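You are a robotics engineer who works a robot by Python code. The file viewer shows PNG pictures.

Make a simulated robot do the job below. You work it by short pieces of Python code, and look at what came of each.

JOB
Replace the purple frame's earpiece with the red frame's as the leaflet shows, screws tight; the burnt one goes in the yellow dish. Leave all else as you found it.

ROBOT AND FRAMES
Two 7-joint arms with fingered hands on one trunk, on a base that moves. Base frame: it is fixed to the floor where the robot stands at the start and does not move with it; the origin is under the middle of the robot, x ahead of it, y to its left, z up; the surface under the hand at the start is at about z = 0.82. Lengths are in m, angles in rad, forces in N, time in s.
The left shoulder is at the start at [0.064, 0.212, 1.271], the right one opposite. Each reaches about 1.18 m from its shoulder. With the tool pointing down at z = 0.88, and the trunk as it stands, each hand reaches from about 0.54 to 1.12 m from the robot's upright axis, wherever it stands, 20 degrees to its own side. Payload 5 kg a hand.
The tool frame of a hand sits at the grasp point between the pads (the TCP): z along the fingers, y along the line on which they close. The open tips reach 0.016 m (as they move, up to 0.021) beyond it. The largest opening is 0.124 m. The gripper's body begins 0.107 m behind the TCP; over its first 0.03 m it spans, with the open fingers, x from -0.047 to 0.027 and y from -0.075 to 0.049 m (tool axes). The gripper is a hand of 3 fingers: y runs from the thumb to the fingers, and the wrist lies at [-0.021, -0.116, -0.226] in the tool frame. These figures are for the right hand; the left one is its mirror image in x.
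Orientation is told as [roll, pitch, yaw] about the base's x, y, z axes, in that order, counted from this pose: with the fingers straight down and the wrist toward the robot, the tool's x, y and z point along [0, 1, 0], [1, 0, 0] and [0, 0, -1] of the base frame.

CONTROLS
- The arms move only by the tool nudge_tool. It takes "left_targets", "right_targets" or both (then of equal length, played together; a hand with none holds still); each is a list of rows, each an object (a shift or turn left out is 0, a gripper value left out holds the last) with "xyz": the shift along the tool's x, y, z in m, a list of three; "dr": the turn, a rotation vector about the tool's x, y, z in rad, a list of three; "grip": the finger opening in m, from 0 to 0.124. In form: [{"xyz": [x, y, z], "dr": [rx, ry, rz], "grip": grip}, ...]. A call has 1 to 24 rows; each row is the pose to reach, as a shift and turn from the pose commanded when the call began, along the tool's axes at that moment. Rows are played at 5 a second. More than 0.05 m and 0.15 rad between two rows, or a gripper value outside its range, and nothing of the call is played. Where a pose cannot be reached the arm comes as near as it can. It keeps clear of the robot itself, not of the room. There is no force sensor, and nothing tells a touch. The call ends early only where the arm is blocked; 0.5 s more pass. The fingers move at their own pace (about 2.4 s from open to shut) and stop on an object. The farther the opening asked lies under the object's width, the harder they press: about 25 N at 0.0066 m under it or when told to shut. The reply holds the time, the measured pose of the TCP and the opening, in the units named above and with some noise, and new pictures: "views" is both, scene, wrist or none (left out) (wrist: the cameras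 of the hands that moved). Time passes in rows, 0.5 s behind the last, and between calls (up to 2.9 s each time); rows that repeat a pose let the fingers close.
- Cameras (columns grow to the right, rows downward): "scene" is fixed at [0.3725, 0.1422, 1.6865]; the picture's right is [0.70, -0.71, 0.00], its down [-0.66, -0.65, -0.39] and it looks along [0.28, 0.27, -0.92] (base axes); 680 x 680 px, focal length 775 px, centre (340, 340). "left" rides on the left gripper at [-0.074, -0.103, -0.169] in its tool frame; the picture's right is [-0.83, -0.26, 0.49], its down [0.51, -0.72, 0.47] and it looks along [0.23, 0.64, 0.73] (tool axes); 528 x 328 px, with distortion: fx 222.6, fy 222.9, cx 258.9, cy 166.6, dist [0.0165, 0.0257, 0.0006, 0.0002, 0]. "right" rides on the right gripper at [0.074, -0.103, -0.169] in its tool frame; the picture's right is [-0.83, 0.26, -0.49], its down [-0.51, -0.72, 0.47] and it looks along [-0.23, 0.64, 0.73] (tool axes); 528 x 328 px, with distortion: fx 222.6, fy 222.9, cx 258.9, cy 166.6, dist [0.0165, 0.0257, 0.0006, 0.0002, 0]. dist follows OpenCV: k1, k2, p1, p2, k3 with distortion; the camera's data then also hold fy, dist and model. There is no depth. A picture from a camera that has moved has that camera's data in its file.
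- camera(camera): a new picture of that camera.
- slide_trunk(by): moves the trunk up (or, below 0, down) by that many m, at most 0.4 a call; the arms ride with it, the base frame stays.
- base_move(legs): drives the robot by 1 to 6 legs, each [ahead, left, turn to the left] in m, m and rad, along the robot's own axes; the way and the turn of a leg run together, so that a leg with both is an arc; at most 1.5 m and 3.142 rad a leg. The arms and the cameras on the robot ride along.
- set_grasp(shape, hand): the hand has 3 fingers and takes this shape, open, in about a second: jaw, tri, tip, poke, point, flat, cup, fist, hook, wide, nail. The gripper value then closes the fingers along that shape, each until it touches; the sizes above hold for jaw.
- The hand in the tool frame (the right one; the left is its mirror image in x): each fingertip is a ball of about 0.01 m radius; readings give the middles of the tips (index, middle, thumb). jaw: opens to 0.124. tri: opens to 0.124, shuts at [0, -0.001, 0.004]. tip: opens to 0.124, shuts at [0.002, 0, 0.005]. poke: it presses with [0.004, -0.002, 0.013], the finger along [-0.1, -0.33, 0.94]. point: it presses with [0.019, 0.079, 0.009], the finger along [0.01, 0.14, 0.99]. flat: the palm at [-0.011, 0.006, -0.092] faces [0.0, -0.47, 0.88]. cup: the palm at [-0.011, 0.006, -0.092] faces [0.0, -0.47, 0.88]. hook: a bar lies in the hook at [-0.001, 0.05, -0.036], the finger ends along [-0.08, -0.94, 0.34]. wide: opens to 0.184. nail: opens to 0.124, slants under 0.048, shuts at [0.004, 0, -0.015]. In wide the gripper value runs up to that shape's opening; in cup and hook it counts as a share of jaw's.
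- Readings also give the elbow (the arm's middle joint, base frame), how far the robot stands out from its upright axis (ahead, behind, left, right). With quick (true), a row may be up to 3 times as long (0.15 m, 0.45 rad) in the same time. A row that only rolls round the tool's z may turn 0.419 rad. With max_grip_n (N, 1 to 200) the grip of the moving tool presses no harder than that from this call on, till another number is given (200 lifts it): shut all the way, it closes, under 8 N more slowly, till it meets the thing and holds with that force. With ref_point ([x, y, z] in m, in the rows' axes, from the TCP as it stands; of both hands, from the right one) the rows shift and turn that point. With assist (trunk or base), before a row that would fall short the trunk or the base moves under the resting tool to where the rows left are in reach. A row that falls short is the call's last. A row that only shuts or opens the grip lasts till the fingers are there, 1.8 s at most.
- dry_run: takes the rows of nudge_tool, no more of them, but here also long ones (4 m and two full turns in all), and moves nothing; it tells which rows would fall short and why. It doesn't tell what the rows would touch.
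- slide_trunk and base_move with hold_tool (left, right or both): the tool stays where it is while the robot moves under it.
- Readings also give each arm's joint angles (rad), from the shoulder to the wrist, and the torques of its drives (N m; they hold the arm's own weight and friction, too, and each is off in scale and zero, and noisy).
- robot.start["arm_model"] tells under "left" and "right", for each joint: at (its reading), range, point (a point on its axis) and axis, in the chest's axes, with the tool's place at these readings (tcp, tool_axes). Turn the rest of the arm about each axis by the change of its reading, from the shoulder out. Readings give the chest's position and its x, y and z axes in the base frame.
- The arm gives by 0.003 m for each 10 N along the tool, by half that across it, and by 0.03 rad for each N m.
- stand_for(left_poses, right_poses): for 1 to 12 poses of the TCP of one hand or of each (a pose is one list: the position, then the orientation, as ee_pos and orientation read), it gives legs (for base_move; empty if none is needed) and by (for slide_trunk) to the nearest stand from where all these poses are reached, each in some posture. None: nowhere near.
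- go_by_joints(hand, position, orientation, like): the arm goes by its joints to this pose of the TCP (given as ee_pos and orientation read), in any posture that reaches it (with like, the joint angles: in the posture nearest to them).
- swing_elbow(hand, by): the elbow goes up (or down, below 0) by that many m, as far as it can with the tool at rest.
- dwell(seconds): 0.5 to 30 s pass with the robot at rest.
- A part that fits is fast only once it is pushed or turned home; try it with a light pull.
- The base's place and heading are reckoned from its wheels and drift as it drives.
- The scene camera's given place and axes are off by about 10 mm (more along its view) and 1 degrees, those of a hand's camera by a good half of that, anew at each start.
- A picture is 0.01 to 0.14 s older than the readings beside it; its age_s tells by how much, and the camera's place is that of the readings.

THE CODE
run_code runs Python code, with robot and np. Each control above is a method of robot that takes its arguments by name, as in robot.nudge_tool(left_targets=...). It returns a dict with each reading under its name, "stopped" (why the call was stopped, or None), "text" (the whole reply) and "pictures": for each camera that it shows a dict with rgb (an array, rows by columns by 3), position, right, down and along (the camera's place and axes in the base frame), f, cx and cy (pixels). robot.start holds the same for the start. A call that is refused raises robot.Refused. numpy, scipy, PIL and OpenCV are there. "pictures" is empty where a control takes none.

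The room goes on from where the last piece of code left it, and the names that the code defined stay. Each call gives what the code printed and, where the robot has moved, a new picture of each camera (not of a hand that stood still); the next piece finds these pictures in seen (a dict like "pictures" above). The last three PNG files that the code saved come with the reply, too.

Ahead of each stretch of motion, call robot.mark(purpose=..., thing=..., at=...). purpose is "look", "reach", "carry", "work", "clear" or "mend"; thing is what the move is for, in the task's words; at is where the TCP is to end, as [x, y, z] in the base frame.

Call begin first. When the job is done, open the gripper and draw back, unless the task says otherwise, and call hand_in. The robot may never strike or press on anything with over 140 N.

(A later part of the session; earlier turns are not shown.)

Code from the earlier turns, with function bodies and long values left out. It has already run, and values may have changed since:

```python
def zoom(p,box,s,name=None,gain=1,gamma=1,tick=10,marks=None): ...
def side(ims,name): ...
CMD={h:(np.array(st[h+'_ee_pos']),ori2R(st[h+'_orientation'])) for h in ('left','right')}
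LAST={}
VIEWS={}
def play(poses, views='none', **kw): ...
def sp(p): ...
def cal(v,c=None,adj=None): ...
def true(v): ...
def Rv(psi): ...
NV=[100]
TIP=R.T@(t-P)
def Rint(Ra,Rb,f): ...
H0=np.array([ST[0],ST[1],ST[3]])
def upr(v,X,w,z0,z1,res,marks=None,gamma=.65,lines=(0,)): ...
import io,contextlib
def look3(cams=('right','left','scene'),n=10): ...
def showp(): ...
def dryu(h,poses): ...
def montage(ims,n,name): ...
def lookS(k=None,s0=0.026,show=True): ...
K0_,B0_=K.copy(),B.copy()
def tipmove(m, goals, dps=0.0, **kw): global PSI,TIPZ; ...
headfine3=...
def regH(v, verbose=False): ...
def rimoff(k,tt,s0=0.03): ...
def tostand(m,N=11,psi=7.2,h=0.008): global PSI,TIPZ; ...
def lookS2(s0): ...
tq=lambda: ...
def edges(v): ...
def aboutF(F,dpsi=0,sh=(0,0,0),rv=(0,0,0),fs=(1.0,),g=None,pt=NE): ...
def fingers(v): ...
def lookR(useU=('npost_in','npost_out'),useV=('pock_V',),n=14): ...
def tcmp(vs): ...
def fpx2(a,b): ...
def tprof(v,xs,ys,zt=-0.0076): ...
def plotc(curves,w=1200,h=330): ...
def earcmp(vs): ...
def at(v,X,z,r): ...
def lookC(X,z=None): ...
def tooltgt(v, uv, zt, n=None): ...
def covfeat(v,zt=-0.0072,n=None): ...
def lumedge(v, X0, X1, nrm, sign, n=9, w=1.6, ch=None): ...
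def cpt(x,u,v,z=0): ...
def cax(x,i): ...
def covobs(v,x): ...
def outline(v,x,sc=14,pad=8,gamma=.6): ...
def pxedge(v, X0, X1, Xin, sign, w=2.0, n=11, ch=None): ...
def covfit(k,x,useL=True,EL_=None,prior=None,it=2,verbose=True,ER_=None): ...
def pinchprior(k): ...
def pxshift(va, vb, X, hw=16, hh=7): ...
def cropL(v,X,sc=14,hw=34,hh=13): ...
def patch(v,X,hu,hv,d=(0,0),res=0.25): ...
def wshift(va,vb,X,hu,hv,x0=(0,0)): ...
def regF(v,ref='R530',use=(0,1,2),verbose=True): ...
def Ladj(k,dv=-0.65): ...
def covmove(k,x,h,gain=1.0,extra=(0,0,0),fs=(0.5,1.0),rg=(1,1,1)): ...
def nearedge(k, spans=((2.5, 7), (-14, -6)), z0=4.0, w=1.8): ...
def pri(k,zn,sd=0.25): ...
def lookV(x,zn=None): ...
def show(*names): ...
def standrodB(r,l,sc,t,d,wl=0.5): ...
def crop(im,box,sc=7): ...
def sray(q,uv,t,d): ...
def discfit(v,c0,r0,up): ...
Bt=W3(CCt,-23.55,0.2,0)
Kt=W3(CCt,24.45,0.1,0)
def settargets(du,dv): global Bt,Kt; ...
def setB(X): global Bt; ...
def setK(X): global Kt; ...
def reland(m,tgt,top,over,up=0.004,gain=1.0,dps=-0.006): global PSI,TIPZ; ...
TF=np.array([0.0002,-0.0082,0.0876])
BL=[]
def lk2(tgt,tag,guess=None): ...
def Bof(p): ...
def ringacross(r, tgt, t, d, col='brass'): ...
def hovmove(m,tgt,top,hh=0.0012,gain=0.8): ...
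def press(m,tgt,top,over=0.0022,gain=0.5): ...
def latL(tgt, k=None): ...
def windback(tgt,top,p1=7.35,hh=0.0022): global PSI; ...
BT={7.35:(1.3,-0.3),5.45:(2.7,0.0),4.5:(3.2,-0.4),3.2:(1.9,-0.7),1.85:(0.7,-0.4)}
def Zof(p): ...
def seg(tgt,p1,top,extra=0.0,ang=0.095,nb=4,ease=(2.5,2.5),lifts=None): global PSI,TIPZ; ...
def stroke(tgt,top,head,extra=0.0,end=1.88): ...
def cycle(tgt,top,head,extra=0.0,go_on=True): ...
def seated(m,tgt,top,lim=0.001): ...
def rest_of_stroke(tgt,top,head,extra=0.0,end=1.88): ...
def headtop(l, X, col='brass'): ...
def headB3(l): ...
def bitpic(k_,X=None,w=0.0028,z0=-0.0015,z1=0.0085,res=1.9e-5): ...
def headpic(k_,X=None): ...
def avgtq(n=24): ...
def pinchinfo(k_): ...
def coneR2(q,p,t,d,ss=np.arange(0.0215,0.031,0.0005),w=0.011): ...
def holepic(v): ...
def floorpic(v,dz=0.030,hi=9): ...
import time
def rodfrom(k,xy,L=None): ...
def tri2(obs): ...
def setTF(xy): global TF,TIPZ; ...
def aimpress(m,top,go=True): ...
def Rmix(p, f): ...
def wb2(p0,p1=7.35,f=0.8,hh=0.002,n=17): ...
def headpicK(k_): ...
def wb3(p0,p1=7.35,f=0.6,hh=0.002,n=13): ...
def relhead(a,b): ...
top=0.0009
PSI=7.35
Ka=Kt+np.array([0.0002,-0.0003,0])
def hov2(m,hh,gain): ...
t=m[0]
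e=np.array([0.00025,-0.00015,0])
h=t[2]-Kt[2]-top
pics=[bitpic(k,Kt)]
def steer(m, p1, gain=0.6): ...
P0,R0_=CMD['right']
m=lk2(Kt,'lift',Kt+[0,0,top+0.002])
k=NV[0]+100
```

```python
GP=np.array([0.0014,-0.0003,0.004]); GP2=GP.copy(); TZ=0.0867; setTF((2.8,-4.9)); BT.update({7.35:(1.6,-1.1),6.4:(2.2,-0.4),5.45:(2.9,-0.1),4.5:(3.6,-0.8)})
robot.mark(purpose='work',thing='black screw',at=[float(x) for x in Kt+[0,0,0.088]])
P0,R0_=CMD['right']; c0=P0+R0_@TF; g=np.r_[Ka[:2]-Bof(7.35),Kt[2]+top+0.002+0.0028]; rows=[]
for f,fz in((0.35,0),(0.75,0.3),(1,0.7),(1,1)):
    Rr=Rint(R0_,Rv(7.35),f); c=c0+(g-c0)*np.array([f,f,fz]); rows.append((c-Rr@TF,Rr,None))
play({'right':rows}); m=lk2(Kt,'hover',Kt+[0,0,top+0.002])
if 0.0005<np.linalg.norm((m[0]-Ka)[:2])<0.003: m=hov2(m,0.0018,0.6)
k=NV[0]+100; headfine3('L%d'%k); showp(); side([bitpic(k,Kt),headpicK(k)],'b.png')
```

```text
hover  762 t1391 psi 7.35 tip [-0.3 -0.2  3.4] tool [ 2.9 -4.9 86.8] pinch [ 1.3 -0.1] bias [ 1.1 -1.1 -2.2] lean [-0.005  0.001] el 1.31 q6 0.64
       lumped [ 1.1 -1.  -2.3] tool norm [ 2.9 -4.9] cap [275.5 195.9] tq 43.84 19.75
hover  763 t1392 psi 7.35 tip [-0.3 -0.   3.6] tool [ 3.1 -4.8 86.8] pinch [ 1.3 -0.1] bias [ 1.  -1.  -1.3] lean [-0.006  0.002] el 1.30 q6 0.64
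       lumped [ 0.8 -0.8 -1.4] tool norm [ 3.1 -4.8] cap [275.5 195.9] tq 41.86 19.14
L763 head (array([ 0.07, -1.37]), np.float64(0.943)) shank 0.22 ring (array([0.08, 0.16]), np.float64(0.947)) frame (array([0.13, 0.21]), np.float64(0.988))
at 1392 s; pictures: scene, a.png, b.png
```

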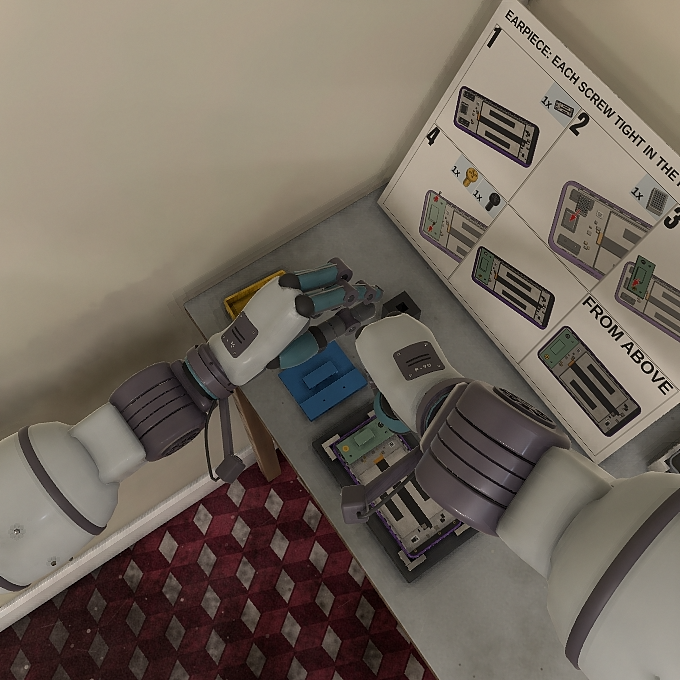

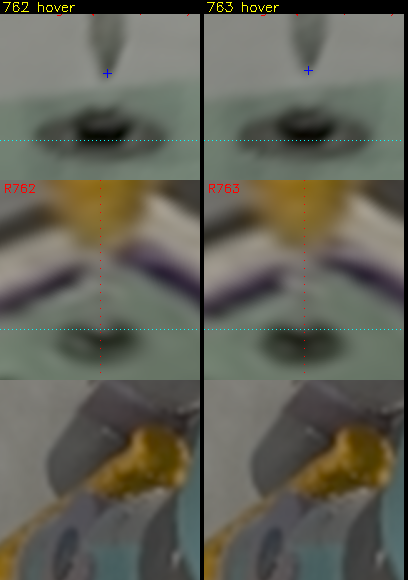

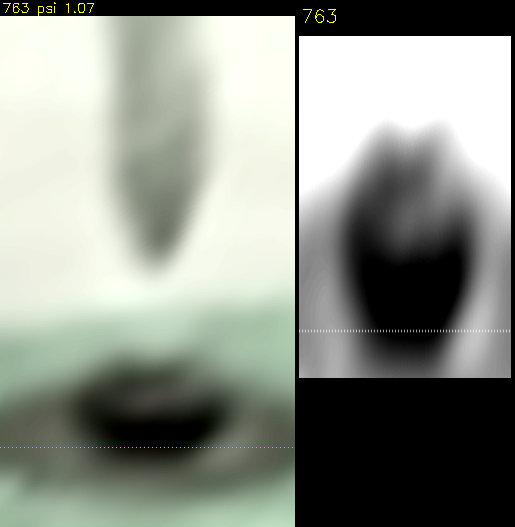

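```python
m=hov2(m,0.0012,0.0); k=NV[0]+100; pics=[bitpic(k,Kt)]
if np.linalg.norm((m[0]-Ka)[:2])<0.00065:
    t=m[0]; e=np.r_[(Ka-t)[:2]*0.3,0]; h=t[2]-Kt[2]-top
    tipmove(m,[t+e+[0,0,-max(0,h-0.0002)],t+e+[0,0,-h-0.0008],t+e+[0,0,-h-0.0017],t+e+[0,0,-h-0.0025]]); m=lk2(Kt,'press',Kt+[0,0,top]); k=NV[0]+100; headfine3('L%d'%k); pics.append(bitpic(k,Kt))
showp(); side(pics,'b.png')
```

```text
hover  764 t1392 psi 7.35 tip [ 0.5 -1.3  2.2] tool [ 1.9 -5.  87.3] pinch [0.6 0.3] bias [ 0.8 -1.6 -0.8] lean [-0.004 -0.009] el 1.30 q6 0.64
       lumped [ 1.6 -2.1 -1.3] tool norm [ 2.  -5.2] cap [276.1 195.6] tq 43.33 20.15
at 1393 s; pictures: scene, a.png, b.png
```

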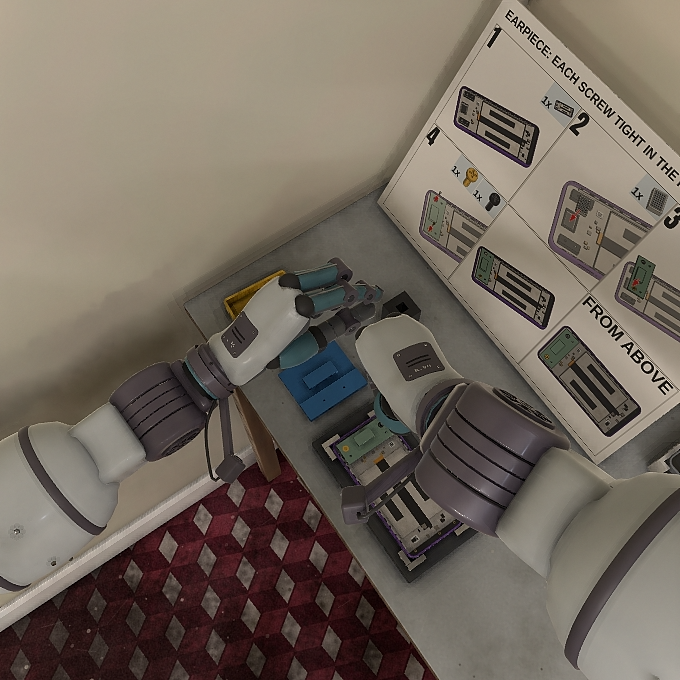

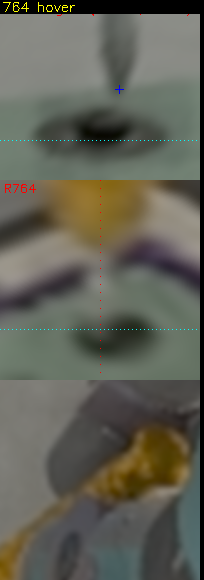

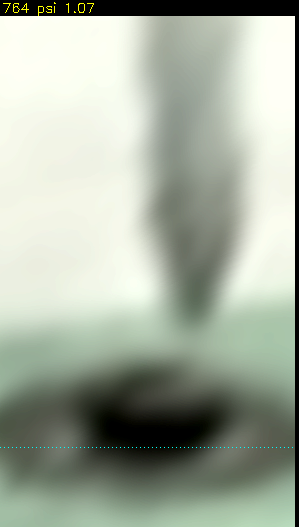

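```python
def press2(m):
    t=m[0]; e=np.r_[(Ka-t)[:2]*0.2,0]; h=t[2]-Kt[2]-top
    tipmove(m,[t+e+[0,0,-max(0,h-0.0002)],t+e+[0,0,-h-0.0008],t+e+[0,0,-h-0.0017],t+e+[0,0,-h-0.0025]]); return lk2(Kt,'press',Kt+[0,0,top])
pics=[]
for it in range(2):
    m=hov2(m,0.0013,0.55); pics.append(bitpic(NV[0]+100,Kt))
    if np.linalg.norm((m[0]-Ka)[:2])<0.00055:
        m=press2(m); k=NV[0]+100; headfine3('L%d'%k); pics.append(bitpic(k,Kt)); break
showp(); side(pics,'b.png')
```

```text
hover  765 t1393 psi 7.35 tip [ 0.3 -1.3  1.5] tool [ 2.  -5.1 87.3] pinch [0.7 0.2] bias [ 0.9 -2.  -1.4] lean [-0.005 -0.009] el 1.30 q6 0.64
       lumped [ 1.5 -2.6 -2. ] tool norm [ 2.1 -5.4] cap [276.2 195.6] tq 44.04 19.17
hover  766 t1394 psi 7.35 tip [ 0.6 -0.9  1.6] tool [ 2.5 -6.  86.1] pinch [ 1.2 -0.6] bias [ 2.1 -1.6 -2.5] lean [-0.004 -0.008] el 1.30 q6 0.64
       lumped [ 1.9 -2.7 -1.9] tool norm [ 2.3 -5.7] cap [276.1 195.7] tq 42.83 19.01
at 1394 s; pictures: scene, a.png, b.png
```

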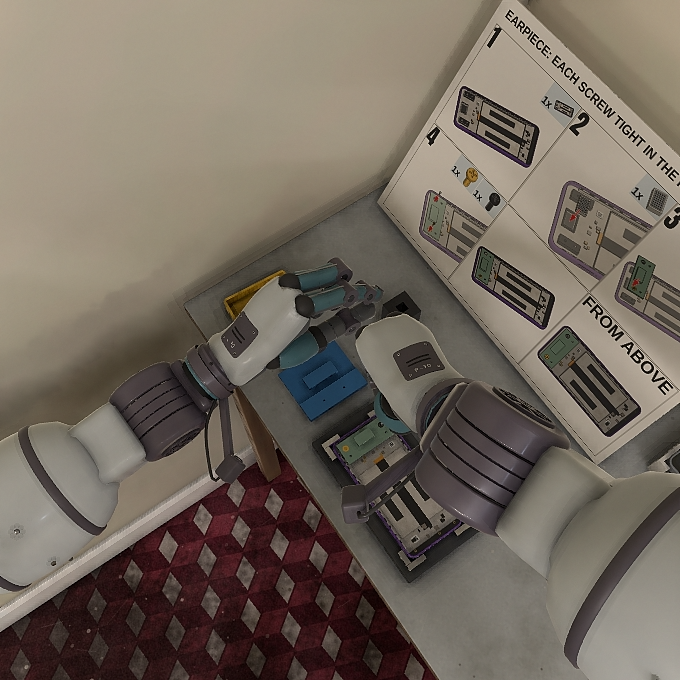

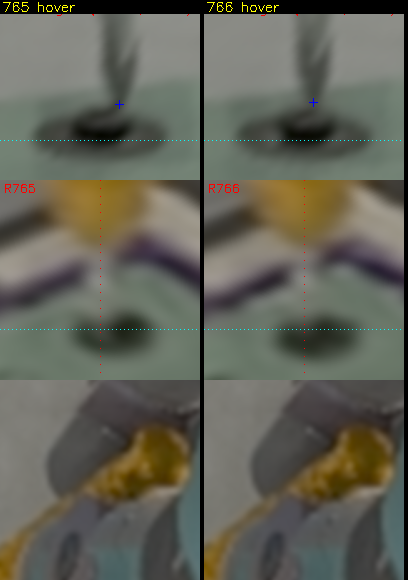

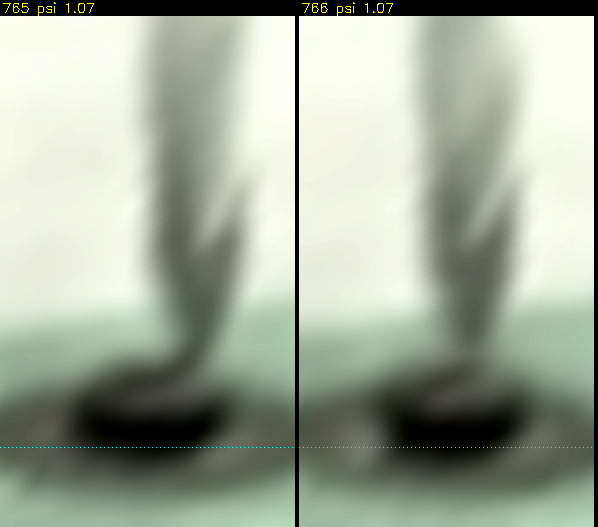

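```python
t=m[0]; e=np.array([-0.0002,0.0003,0]); h=t[2]-Kt[2]-top
tipmove(m,[t+e,t+e+[0,0,-h-0.0004],t+e+[0,0,-h-0.0015],t+e+[0,0,-h-0.0025]]); m=lk2(Kt,'press',Kt+[0,0,top]); k=NV[0]+100; headfine3('L%d'%k); pics=[bitpic(k,Kt)]
tn=BL[-1][4]; setTF((2.2,-5.7)); BT.update({7.35:(1.4,-1.6),6.4:(2.1,-0.7),5.45:(2.9,-0.3),4.5:(3.6,-0.9)})
if np.linalg.norm((m[0]-Ka)[:2])<0.0008 and m[0][2]-Kt[2]>0.0005:
    seg(Kt,6.85,top,extra=0.0002,ang=0.08); m=lk2(Kt,'turn',Kt+[0,0,top]); k=NV[0]+100; headfine3('L%d'%k); pics.append(bitpic(k,Kt)); print(LAST['right_fingertips'],LAST['right_joint torques'],np.round(pinchinfo(k)[0],1))
showp(); side(pics,'b.png')
```

```text
press  767 t1395 psi 7.35 tip [0.4 0.1 1.2] tool [ 2.5 -5.8 85.8] pinch [ 1.  -0.2] bias [ 2.1 -1.   0.1] lean [-0.007 -0.007] el 1.31 q6 0.64
       lumped [ 1.9 -2.   0.9] tool norm [ 2.2 -5.5] cap [276.4 195.4] tq 39.66 17.07
L767 head (array([ 0.19, -1.46]), np.float64(0.931)) shank 0.39 ring (array([0.02, 0.16]), np.float64(0.918)) frame (array([0.14, 0.14]), np.float64(0.99))
turn   768 t1396 psi 6.85 tip [ 0.3 -0.1  1.1] tool [ 1.3 -5.5 86.4] pinch [0.3 0.6] bias [ 1.4 -0.5  0.1] lean [-0.009  0.003] el 1.27 q6 1.06
       lumped [ 2.1 -1.2  0.3] tool norm [ 1.2 -5.4] cap [275.9 195.7] tq 39.0 17.62
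L768 head (array([ 0.14, -1.45]), np.float64(0.945)) shank 0.21 ring (array([-0.  ,  0.15]), np.float64(0.94)) frame (array([0.1 , 0.11]), np.float64(0.991))
[[0.0034, 0.0099, 0.0052], [-0.0125, -0.0025, -0.0716], [-0.0004, -0.0132, 0.0037]] [39.0, 0.62, 17.62, -1.1, -0.57, 0.12, 0.09] 1.7
at 1397 s; pictures: scene, right, a.png, b.png
```

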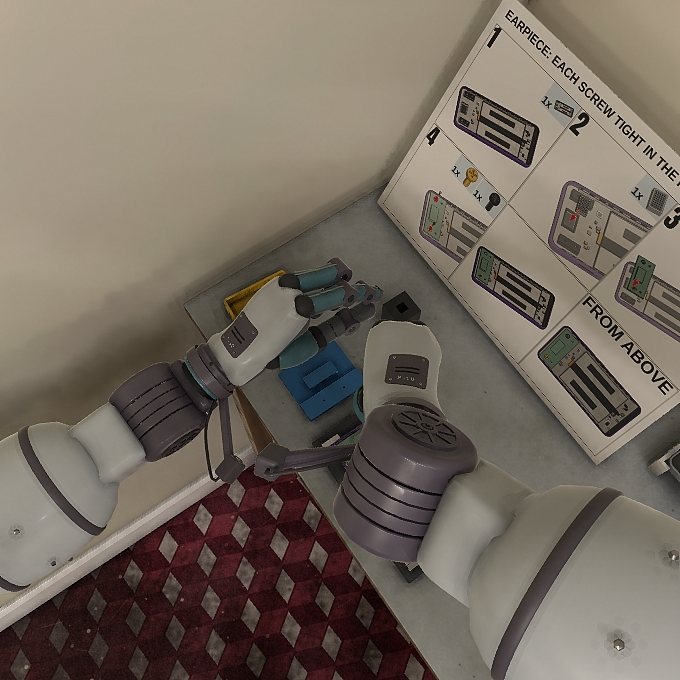

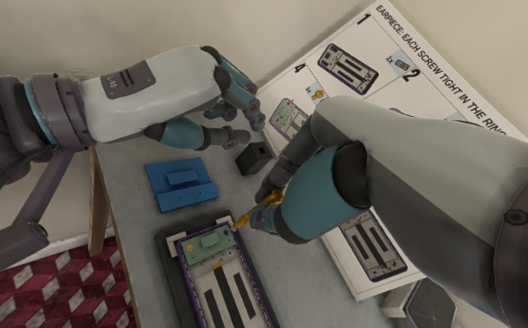

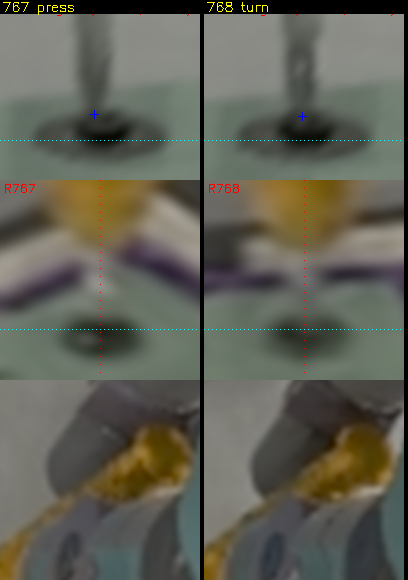

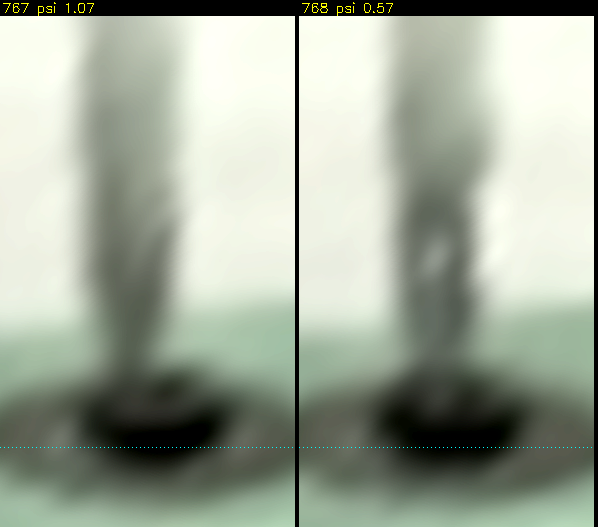

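```python
pics=[]; setTF((1.8,-5.6))
for p1 in(6.1,5.4,4.6):
    if np.linalg.norm((m[0]-Ka)[:2])>0.00085 or m[0][2]-Kt[2]<0.0004: print('stop'); break
    steer(m,p1,0.5); seg(Kt,p1,top,extra=0.0005,ang=0.08); m=lk2(Kt,'turn',Kt+[0,0,top]); k=NV[0]+100; headfine3('L%d'%k); pics.append(bitpic(k,Kt)); print(LAST['right_fingertips'],LAST['right_joint torques'],np.round(pinchinfo(k)[0],1))
showp(); side(pics,'b.png')
```

```text
turn   769 t1399 psi 6.10 tip [-0.1  0.5  1.1] tool [ 1.4 -5.6 87. ] pinch [ 1.  -0.2] bias [2.3 0.4 1.2] lean [-0.006 -0.001] el 1.25 q6 1.63
       lumped [2.3 0.  0.9] tool norm [ 1.5 -5.7] cap [275.6 195.6] tq 38.3 16.83
L769 head (array([ 0.17, -1.58]), np.float64(0.913)) shank 0.17 ring (array([0.03, 0.07]), np.float64(0.936)) frame (array([0.15, 0.14]), np.float64(0.982))
[[0.0034, 0.0099, 0.0052], [-0.0125, -0.0025, -0.0716], [-0.0004, -0.0132, 0.0037]] [38.3, 0.14, 16.83, -0.28, -0.73, 0.56, 0.19] 1.9
turn   770 t1402 psi 5.40 tip [0.2 0.5 1.1] tool [ 3.3 -6.6 85.3] pinch [ 2.2 -1.4] bias [ 2.6 -1.1 -0.2] lean [0.005 0.009] el 1.21 q6 2.02
       lumped [3.1 0.7 1.1] tool norm [ 2.9 -6. ] cap [276.1 195. ] tq 37.71 16.15
L770 head (array([ 0.13, -1.53]), np.float64(0.939)) shank 0.18 ring (array([-0.01,  0.1 ]), np.float64(0.91)) frame (array([0.15, 0.12]), np.float64(0.985))
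[[0.0034, 0.0099, 0.0052], [-0.0125, -0.0025, -0.0716], [-0.0004, -0.0132, 0.0037]] [37.71, -0.03, 16.15, 0.07, -0.41, 0.88, 0.22] 2.3
turn   771 t1404 psi 4.60 tip [ 1.3 -1.   1.1] tool [ 2.7 -6.9 85.6] pinch [ 1.9 -0.9] bias [ 3.7 -2.1  0.4] lean [0.005 0.008] el 1.26 q6 2.02
       lumped [ 4.8 -0.9  1.3] tool norm [ 2.4 -6.5] cap [276.2 194.6] tq 37.15 13.63
L771 head (array([ 0.22, -1.59]), np.float64(0.93)) shank 0.21 ring (array([0.07, 0.05]), np.float64(0.947)) frame (array([ 0.09, -0.05]), np.float64(0.983))
[[0.0034, 0.0099, 0.0052], [-0.0125, -0.0025, -0.0716], [0.0013, -0.0125, 0.0048]] [37.15, 1.63, 13.63, -3.22, 0.14, 0.8, 0.19] 2.2
at 1404 s; pictures: scene, right, a.png, b.png
```

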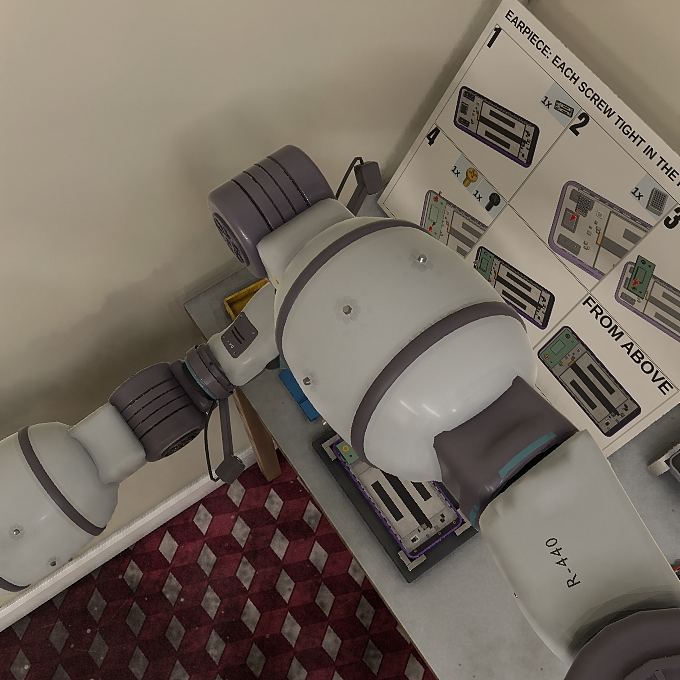

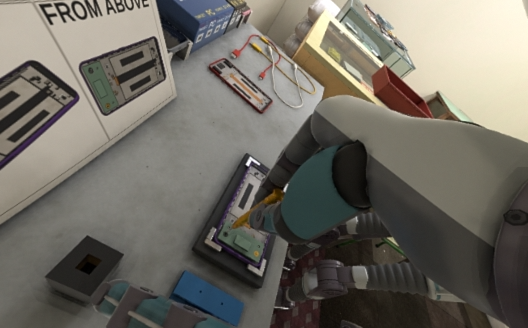

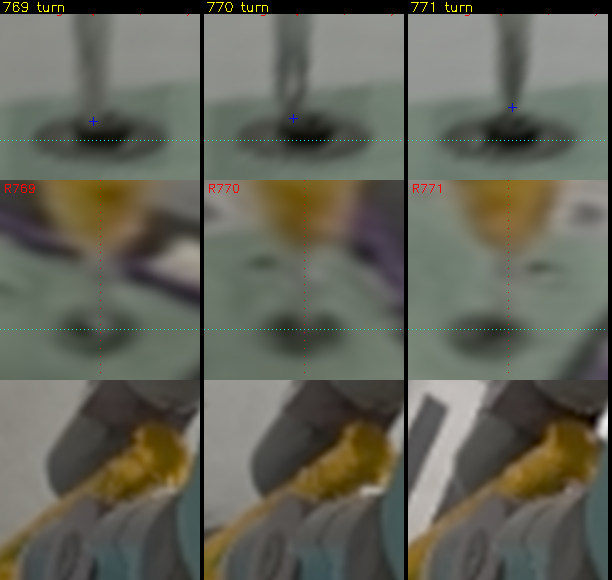

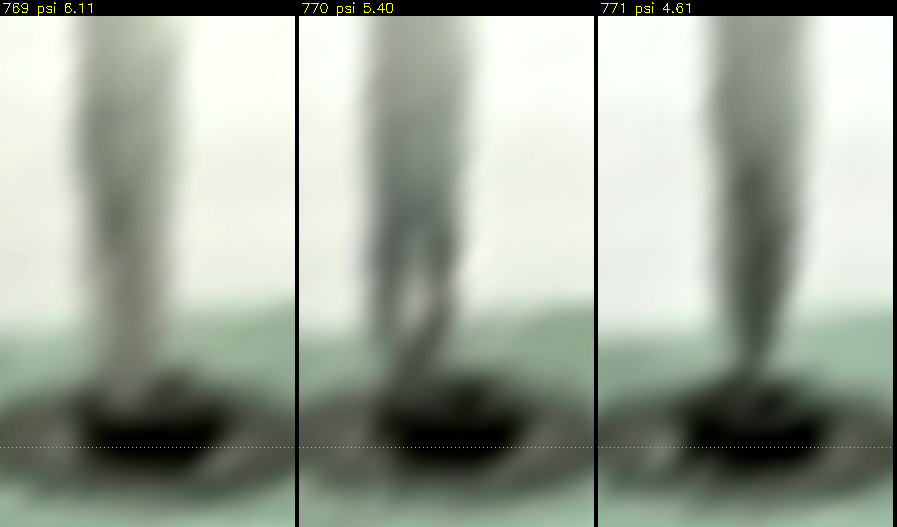

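```python
robot.mark(purpose='carry',thing='screwdriver',at=[float(x) for x in H0+[0,0,0.09]])
setTF((2.3,-6.0)); rows=wb3(4.6,p1=7.2,hh=0.009,f=0.0,n=14)[:-2]; txt=dryu('right',rows); print(txt)
if 'every row' in txt:
    r=play({'right':rows},quick=True); PSI=7.26
    m=lk2(Kt,'off',Kt+[0,0,top+0.012]); k=NV[0]+100; headfine3('L%d'%k)
    for a in('L745','L753','L757','L761'): relhead(a,'L%d'%k)
    print(pinchinfo(k),LAST['right_fingertips'],LAST['stopped'],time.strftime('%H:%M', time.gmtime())); showp(); side([headpicK(j) for j in(739,753,757,761,k)],'b.png')
```

```text
every row is in reach
off    772 t1408 psi 7.26 tip [ 0.2 -0.2 13.5] tool [ 1.7 -6.  85.6] pinch [ 1.3 -0.8] bias [ 1.3 -1.2 -3.1] lean [ 0.01  -0.003] el 1.27 q6 0.78
       lumped [ 1.7 -1.6 -2. ] tool norm [ 1.4 -5.6] cap [275.7 195.6] tq 41.75 20.89
L772 head (array([ 0.18, -1.4 ]), np.float64(0.947)) shank 0.21 ring (array([0.19, 0.18]), np.float64(0.964)) frame (array([0.14, 0.13]), np.float64(0.991))
L745 L772 head -0.03 ring 0.04 frame -0.03 low -0.10 -> -0.00
L753 L772 head 0.02 ring -0.01 frame 0.02 low 0.04 -> -0.00
L757 L772 head -0.01 ring -0.01 frame -0.02 low 0.00 -> -0.00
L761 L772 head 0.01 ring -0.03 frame -0.02 low 0.03 -> 0.02
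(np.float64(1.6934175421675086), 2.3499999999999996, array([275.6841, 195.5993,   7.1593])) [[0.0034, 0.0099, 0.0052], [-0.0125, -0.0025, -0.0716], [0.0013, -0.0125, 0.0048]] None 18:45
at 1408 s; pictures: scene, right, a.png, b.png
```

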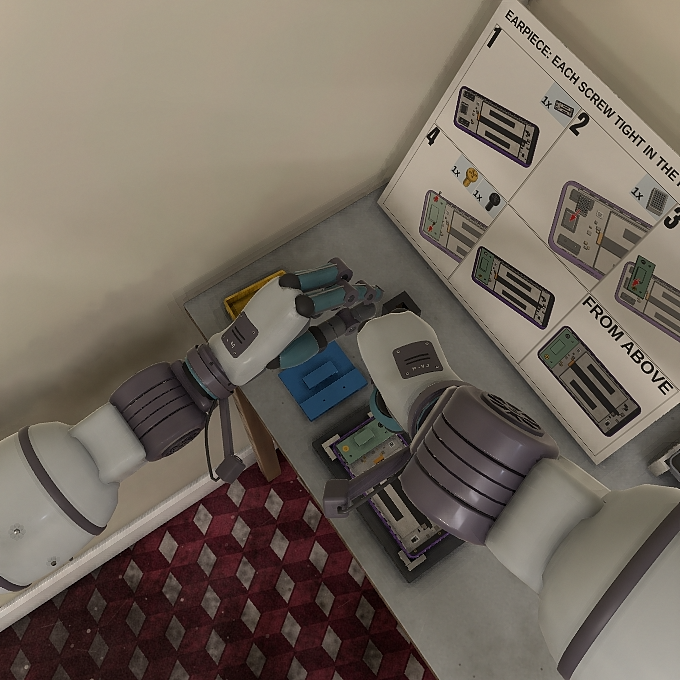

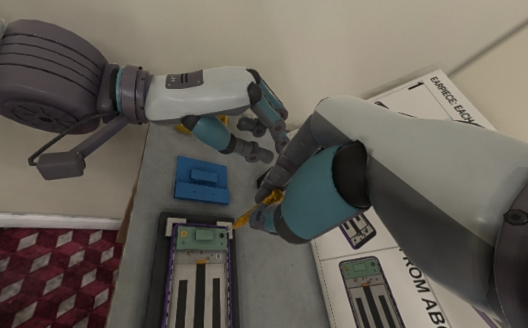

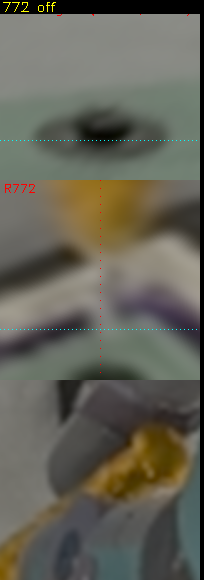

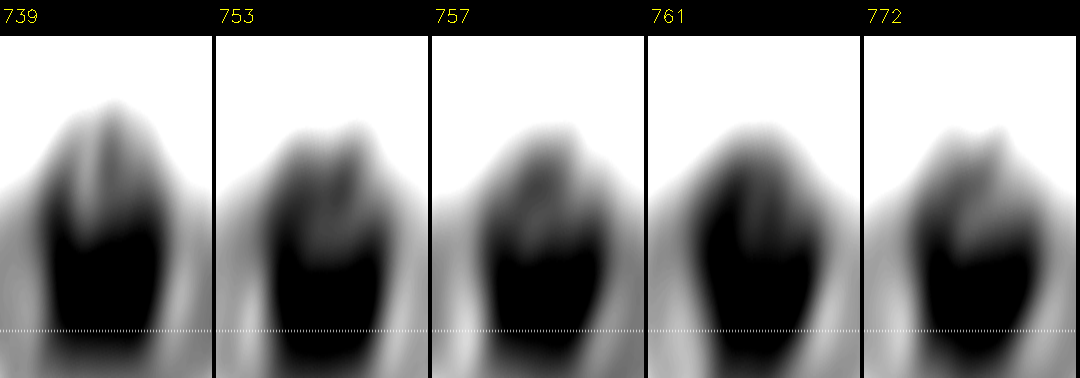

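```python
Ls=sorted([int(v[1:]) for v in VIEWS if v[0]=='L' and v[1:].isdigit()])
near=[j for j in Ls if np.linalg.norm(cal('L%d'%j)['position']-np.array([0.419,0.361,0.8905]))<0.006]; print(near[:40],near[-6:])
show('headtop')
ims=[]
for j,X in [(j,B0_) for j in near[:6]]+[(678,Bt),(687,Bt),(772,Bt)]:
    v='L%d'%j; im=upr(v,X,0.005,-0.003,0.0045,2.2e-5,None,lines=(),gamma=1.0).astype(np.float32); g=im.mean(2); lo,hi=np.percentile(g,0.5),np.percentile(g,99); ims.append(np.ascontiguousarray((np.clip((im-lo*0.8)/(hi-lo*0.8),0,1)*255).astype(np.uint8)))
montage(ims,3,'a.png')
```

```text
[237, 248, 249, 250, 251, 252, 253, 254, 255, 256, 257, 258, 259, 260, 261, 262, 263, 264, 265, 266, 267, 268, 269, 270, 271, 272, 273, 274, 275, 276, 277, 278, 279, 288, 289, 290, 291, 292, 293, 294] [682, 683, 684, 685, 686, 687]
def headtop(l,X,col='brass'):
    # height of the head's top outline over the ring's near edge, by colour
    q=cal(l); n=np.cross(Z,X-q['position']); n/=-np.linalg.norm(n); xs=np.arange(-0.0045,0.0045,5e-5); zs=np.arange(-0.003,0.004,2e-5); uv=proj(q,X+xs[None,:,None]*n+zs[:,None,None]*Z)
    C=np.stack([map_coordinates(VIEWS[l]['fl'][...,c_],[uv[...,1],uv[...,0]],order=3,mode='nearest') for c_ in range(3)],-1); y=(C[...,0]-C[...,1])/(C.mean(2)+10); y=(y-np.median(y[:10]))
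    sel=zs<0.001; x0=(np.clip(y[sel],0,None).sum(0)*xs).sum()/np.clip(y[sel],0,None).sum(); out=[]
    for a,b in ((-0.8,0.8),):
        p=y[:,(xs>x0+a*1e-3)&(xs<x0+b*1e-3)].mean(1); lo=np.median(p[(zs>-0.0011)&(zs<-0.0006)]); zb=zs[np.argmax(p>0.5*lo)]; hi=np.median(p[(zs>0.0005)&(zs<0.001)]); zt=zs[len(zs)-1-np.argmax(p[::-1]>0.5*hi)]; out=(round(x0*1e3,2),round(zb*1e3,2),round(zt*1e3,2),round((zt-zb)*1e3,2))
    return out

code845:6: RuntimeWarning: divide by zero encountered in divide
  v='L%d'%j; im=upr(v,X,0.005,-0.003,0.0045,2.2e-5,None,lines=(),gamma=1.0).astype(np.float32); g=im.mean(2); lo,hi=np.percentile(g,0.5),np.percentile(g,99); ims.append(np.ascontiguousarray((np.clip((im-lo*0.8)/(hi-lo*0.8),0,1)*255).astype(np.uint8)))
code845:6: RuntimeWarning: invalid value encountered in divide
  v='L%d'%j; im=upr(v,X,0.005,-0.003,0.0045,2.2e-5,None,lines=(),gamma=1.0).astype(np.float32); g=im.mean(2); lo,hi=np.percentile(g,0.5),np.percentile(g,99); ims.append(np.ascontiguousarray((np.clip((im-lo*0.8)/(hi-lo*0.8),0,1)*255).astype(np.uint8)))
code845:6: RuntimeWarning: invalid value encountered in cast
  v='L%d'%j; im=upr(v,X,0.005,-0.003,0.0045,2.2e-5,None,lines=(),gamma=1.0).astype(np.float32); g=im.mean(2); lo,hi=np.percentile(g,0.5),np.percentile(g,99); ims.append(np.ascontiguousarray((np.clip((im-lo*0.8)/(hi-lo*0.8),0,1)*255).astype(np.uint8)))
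at 1408 s; pictures: a.png
```

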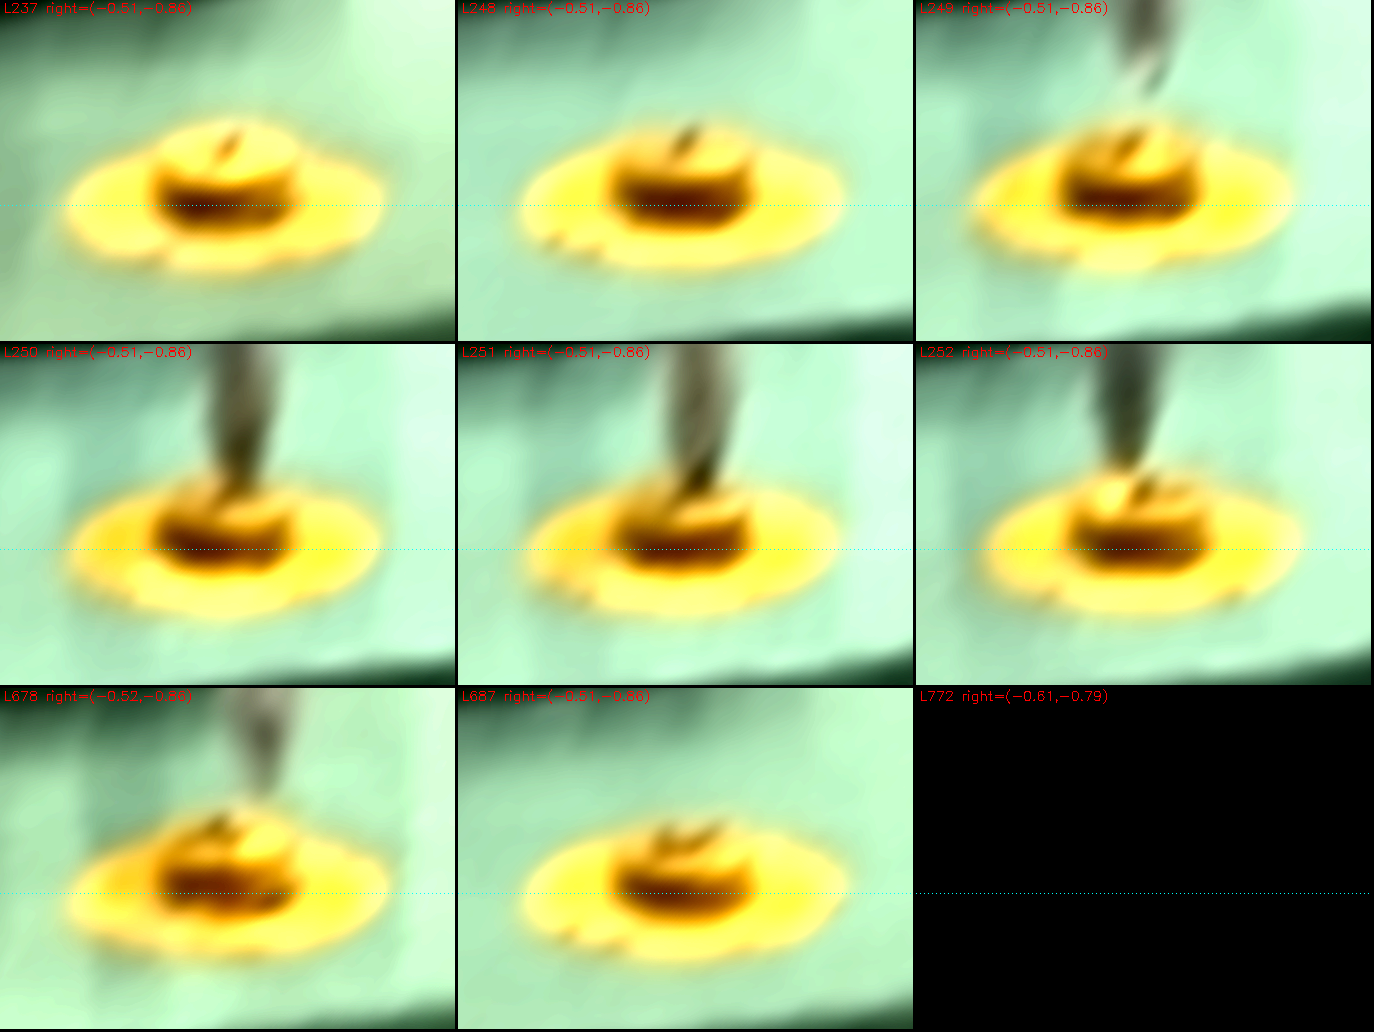

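```python
print([headtop('L%d'%j,X) for j,X in((237,B0_),(248,B0_),(687,Bt))])
robot.mark(purpose='carry',thing='screwdriver',at=[float(x) for x in H0+[0,0,0.042]])
tt=np.array([0.0015,-0.0058,0.0862]); GP=np.array([0.0014,-0.0007,0.004]); dd=tt-GP; dd/=np.linalg.norm(dd)
tostand((m[0],m[1],tt,dd),N=12,h=0.005); t,d,xy=lookS2(0.022); k=NV[0]+100; tt2,dt2=rodfrom(k,xy); print(LAST['right_fingertips'],LAST['stopped'],pinchinfo(k))
```

```text
[(np.float64(-0.12), np.float64(-1.52), np.float64(1.68), np.float64(3.2)), (np.float64(-0.12), np.float64(-1.42), np.float64(1.58), np.float64(3.0)), (np.float64(-0.06), np.float64(-1.44), np.float64(1.44), np.float64(2.88))]
hands 0.044 room R [0.107 0.321 0.125] L [0.048 0.586 0.033] err 0.000 0.000 end R [ 2.05  0.05 -1.8   1.39 -1.89  0.73 -2.51  1.28] L [-0.01  0.6   0.15  2.04  0.41  0.25  0.42  0.89]
R773 25 [-0.11  0.02] 773 depth 6 model [ 0.3 -0.9] | rim R,L [ 0.41 -1.48] ->  [-2.5 -1.4] | ledge R,L [ 0.25 -1.8 ] -> [-3.7 -1.7]
  cap [275.9 195.7   7. ] true-cmd [ 2.  -0.8 -1.8] lean [-0.001 -0.003] shaft 0.18
tool tip [ 3.3 -7.7 86.8] pinch [ 0.8 -0.   4. ] dir [ 0.03  -0.092  0.995] lean [-0.043 -0.01 ] tip-hole [-2.3 -1.3  5.1]
[[0.0034, 0.0099, 0.0052], [-0.0125, -0.0025, -0.0716], [0.0013, -0.0125, 0.0048]] None (np.float64(1.5933135558581728), 2.3499999999999996, array([275.9113, 195.6948,   7.0294]))
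at 1411 s; pictures: scene, right, left, a.png
```

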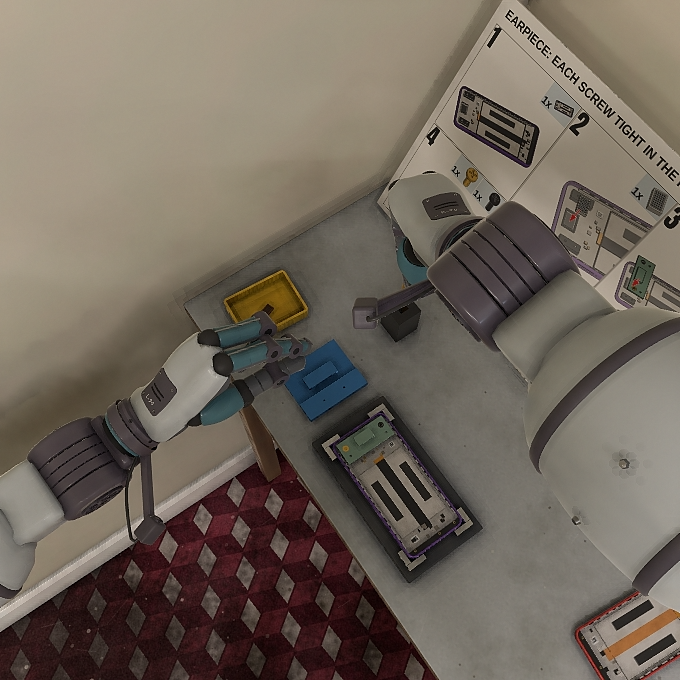

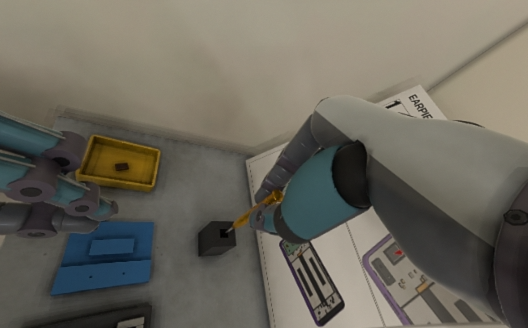

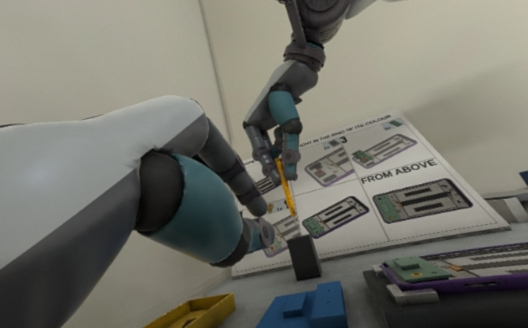

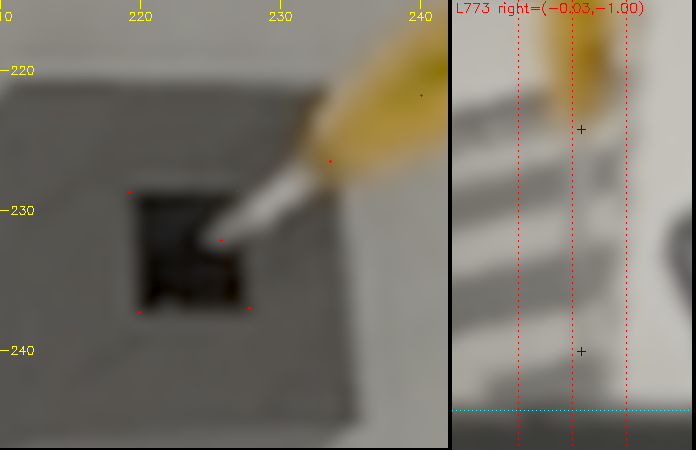

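```python
P0,R0_=CMD['right']; sh=np.array([0.0001,0.0012,0])
play({'right':[(P0+sh*f+[0,0,-z*1e-3],R0_,None) for f,z in((0.7,1.5),(1,6),(1,13),(1,21),(1,28),(1,31))]}); t,d,xy=lookS2(0.030); k=NV[0]+100; rodfrom(k,xy); print(LAST['right_ee_pos'],np.round(CMD['right'][0],4),tq(),pinchinfo(k))
```

```text
R774 10 [-0.09  0.29] 774 depth -26 model [-0.5  0.8] | rim R,L [-1.4   0.35] ->  [-2.8  0.4] | ledge R,L [-1.53 -0.01] -> [-4.   0.1]
  cap [275.7 195.8   7.2] true-cmd [ 1.1 -0.2 -2.5] lean [-0.001 -0.004] shaft -2.63
tool tip [ 3.8 -8.5 86.8] pinch [ 1.3 -0.7  4. ] dir [ 0.031 -0.094  0.995] lean [-0.044 -0.012] tip-hole [ -4.    0.1 -26.6]
[0.6933, 0.3551, 0.9352] [0.6924 0.3585 0.9354] [46.49, 1.7, 19.95, -2.51, -0.39, -1.06, 0.3] (np.float64(1.6684590034237148), 2.3499999999999996, array([275.6637, 195.7927,   7.2022]))
at 1412 s; pictures: scene, right, a.png
```

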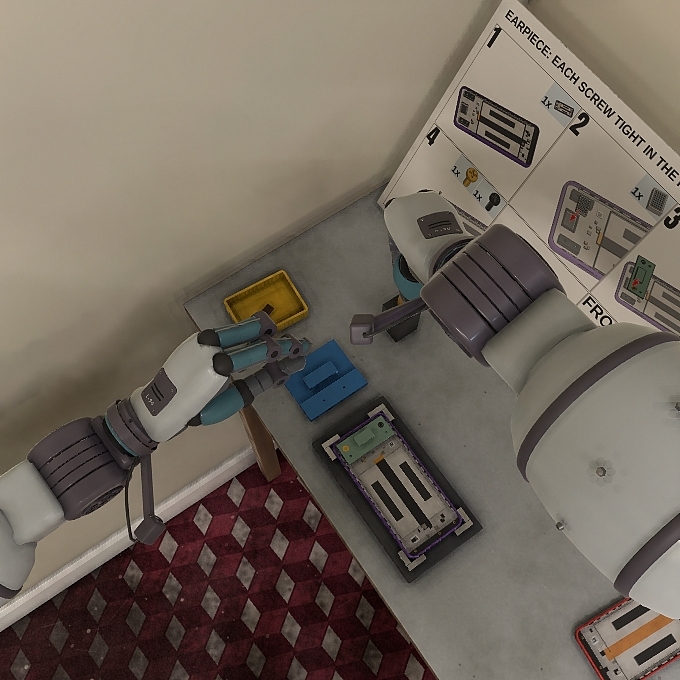

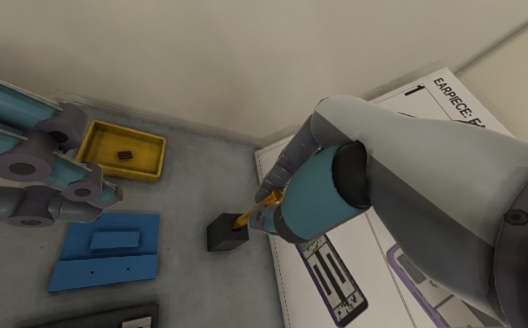

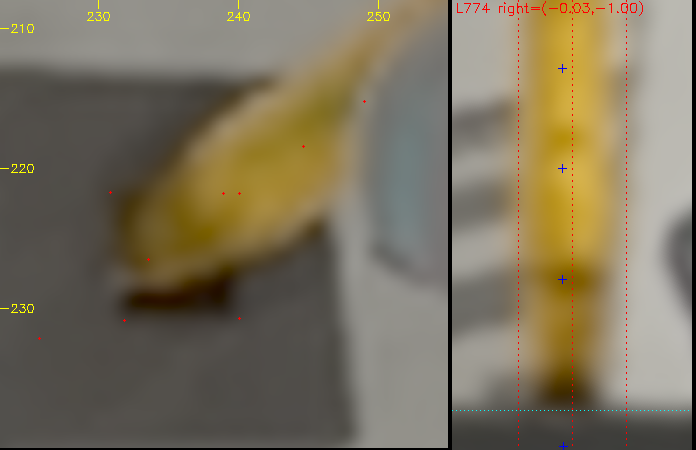

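```python
def zread(n=6):
    zs=[]
    for i in range(n): r_=robot.camera(camera='right'); zs.append(np.r_[r_['right_ee_pos'],r_['right_joint torques'][0],r_['right_joint torques'][2]])
    a=np.mean(zs,0); print('   meas-cmd',np.round((a[:3]-CMD['right'][0])*1e3,1),'tq',np.round(a[3:],1)); return a
zread(); PB,RB_=CMD['right']; PB=PB.copy()
play({'right':[(PB+[0.0002,0,-z*1e-3],RB_,None) for z in(1.5,3.5,5.5,6.5)]}); a=zread(); t,d,xy=lookS2(0.034); k=NV[0]+100; print(pinchinfo(k),LAST['right_fingertips'])
```

```text
Traceback (most recent call last):
  File "code848", line 5, in <module>
    zread(); PB,RB_=CMD['right']; PB=PB.copy()
    ~~~~~^^
  File "code848", line 3, in zread
    for i in range(n): r_=robot.camera(camera='right'); zs.append(np.r_[r_['right_ee_pos'],r_['right_joint torques'][0],r_['right_joint torques'][2]])
                                                                        ~~^^^^^^^^^^^^^^^^
KeyError: 'right_ee_pos'
at 1412 s; pictures: none, as the robot has not moved
```

```python
PB,RB_=CMD['right']; PB=PB.copy()
def zread(): print('   meas-cmd',np.round((np.array(LAST['right_ee_pos'])-CMD['right'][0])*1e3,1),'tq',tq()[0],tq()[2],tq()[5])
play({'right':[(PB+[0.0002,0,-z*1e-3],RB_,None) for z in(1.5,3.5,5.5,6.5)]}); zread(); t,d,xy=lookS2(0.034); k=NV[0]+100; print(pinchinfo(k),LAST['right_fingertips'])
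```

```text
meas-cmd [ 1.3 -2.2  2.6] tq 42.24 14.99 -0.02
R775 10 [0.05 0.03] 775 depth -28 model [0.3 1.5] | rim R,L [-1.14  0.47] ->  [-1.8  0.5] | ledge R,L [-1.07 -0.35] -> [-3.6 -0.2]
  cap [276.1 195.1   6.9] true-cmd [1.6 0.2 1.4] lean [ 0.    -0.001] shaft -2.82
(np.float64(1.8012886816180456), 1.7, array([276.1229, 195.1327,   6.9185])) [[0.0034, 0.0099, 0.0052], [-0.0125, -0.0025, -0.0716], [0.0, -0.0126, 0.0041]]
at 1413 s; pictures: scene, right, a.png
```

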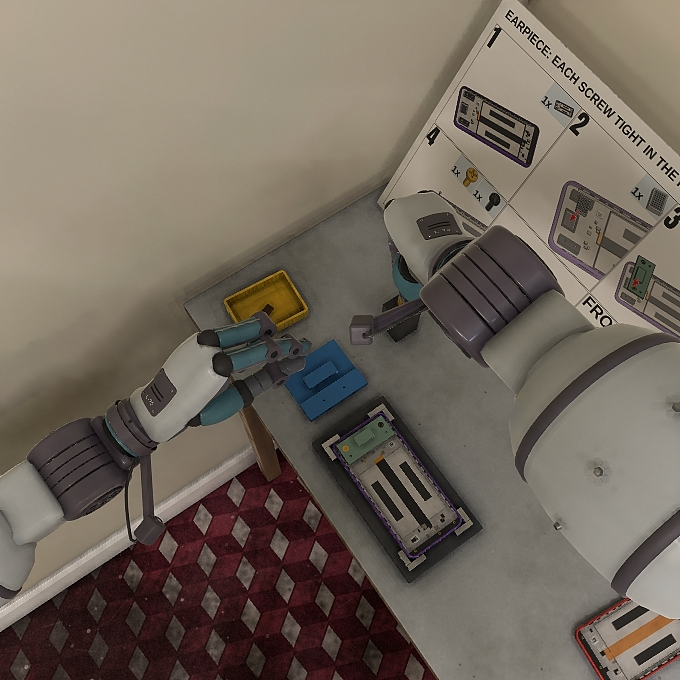

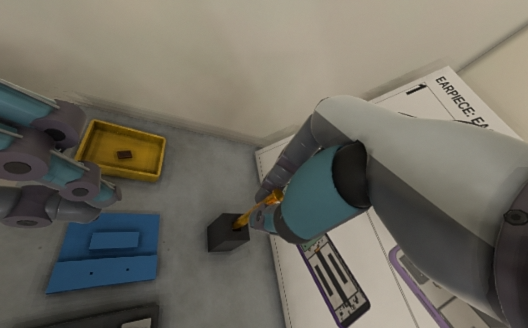

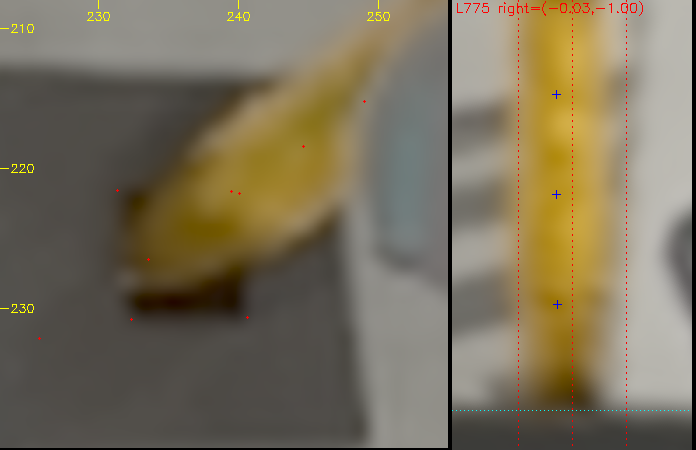

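```python
robot.mark(purpose='carry',thing='screwdriver',at=[float(x) for x in PB+[0,0,-0.018]])
def peck(dx,dy,zd=5.8):
    P0,_=CMD['right']; g=PB+np.array([dx,dy,0])*1e-3
    play({'right':[(np.r_[P0[:2],PB[2]-0.001],RB_,None),(g+[0,0,0.0003],RB_,None),(g+[0,0,-0.0025],RB_,None),(g+[0,0,-zd*1e-3],RB_,None)]}); zread()
    k=look3(('right','left'),6); r='R%d'%k
    with contextlib.redirect_stdout(io.StringIO()): lookS(k,s0=0.034,show=False); regH(r)
    rimoff(k,TIP,0.034); P,R=true(r); dz=(P-CMD['right'][0])[2]*1e3; x_=pinchinfo(k)[0]; print('   ',(dx,dy),'true-cmd z %.1f pinch %.1f'%(dz,x_))
    return (dz<-1.0 and tq()[2]>17.5),x_
found=False
for dx,dy in((1.4,0.1),(-1.1,0.1)):
    found,x_=peck(dx,dy)
    if found or x_>3.6: break
print(found)
```

```text
meas-cmd [ 1.8 -0.9  3.1] tq 41.08 15.57 -0.07
776 depth -28 model [1.4 2. ] | rim R,L [-1.61  1.49] ->  [-0.6  1.5] | ledge R,L [-1.69  1.23] -> [-1.4  1.3]
    (1.4, 0.1) true-cmd z 1.1 pinch 1.9
   meas-cmd [ 1.9 -0.9  2.4] tq 40.73 15.62 -0.23
777 depth -29 model [-1.2  2. ] | rim R,L [-2.75  1.03] ->  [-4.5  1.2] | ledge R,L [-2.65  0.33] -> [-5.9  0.5]
    (-1.1, 0.1) true-cmd z 0.2 pinch 2.6
False
at 1415 s; pictures: scene
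```

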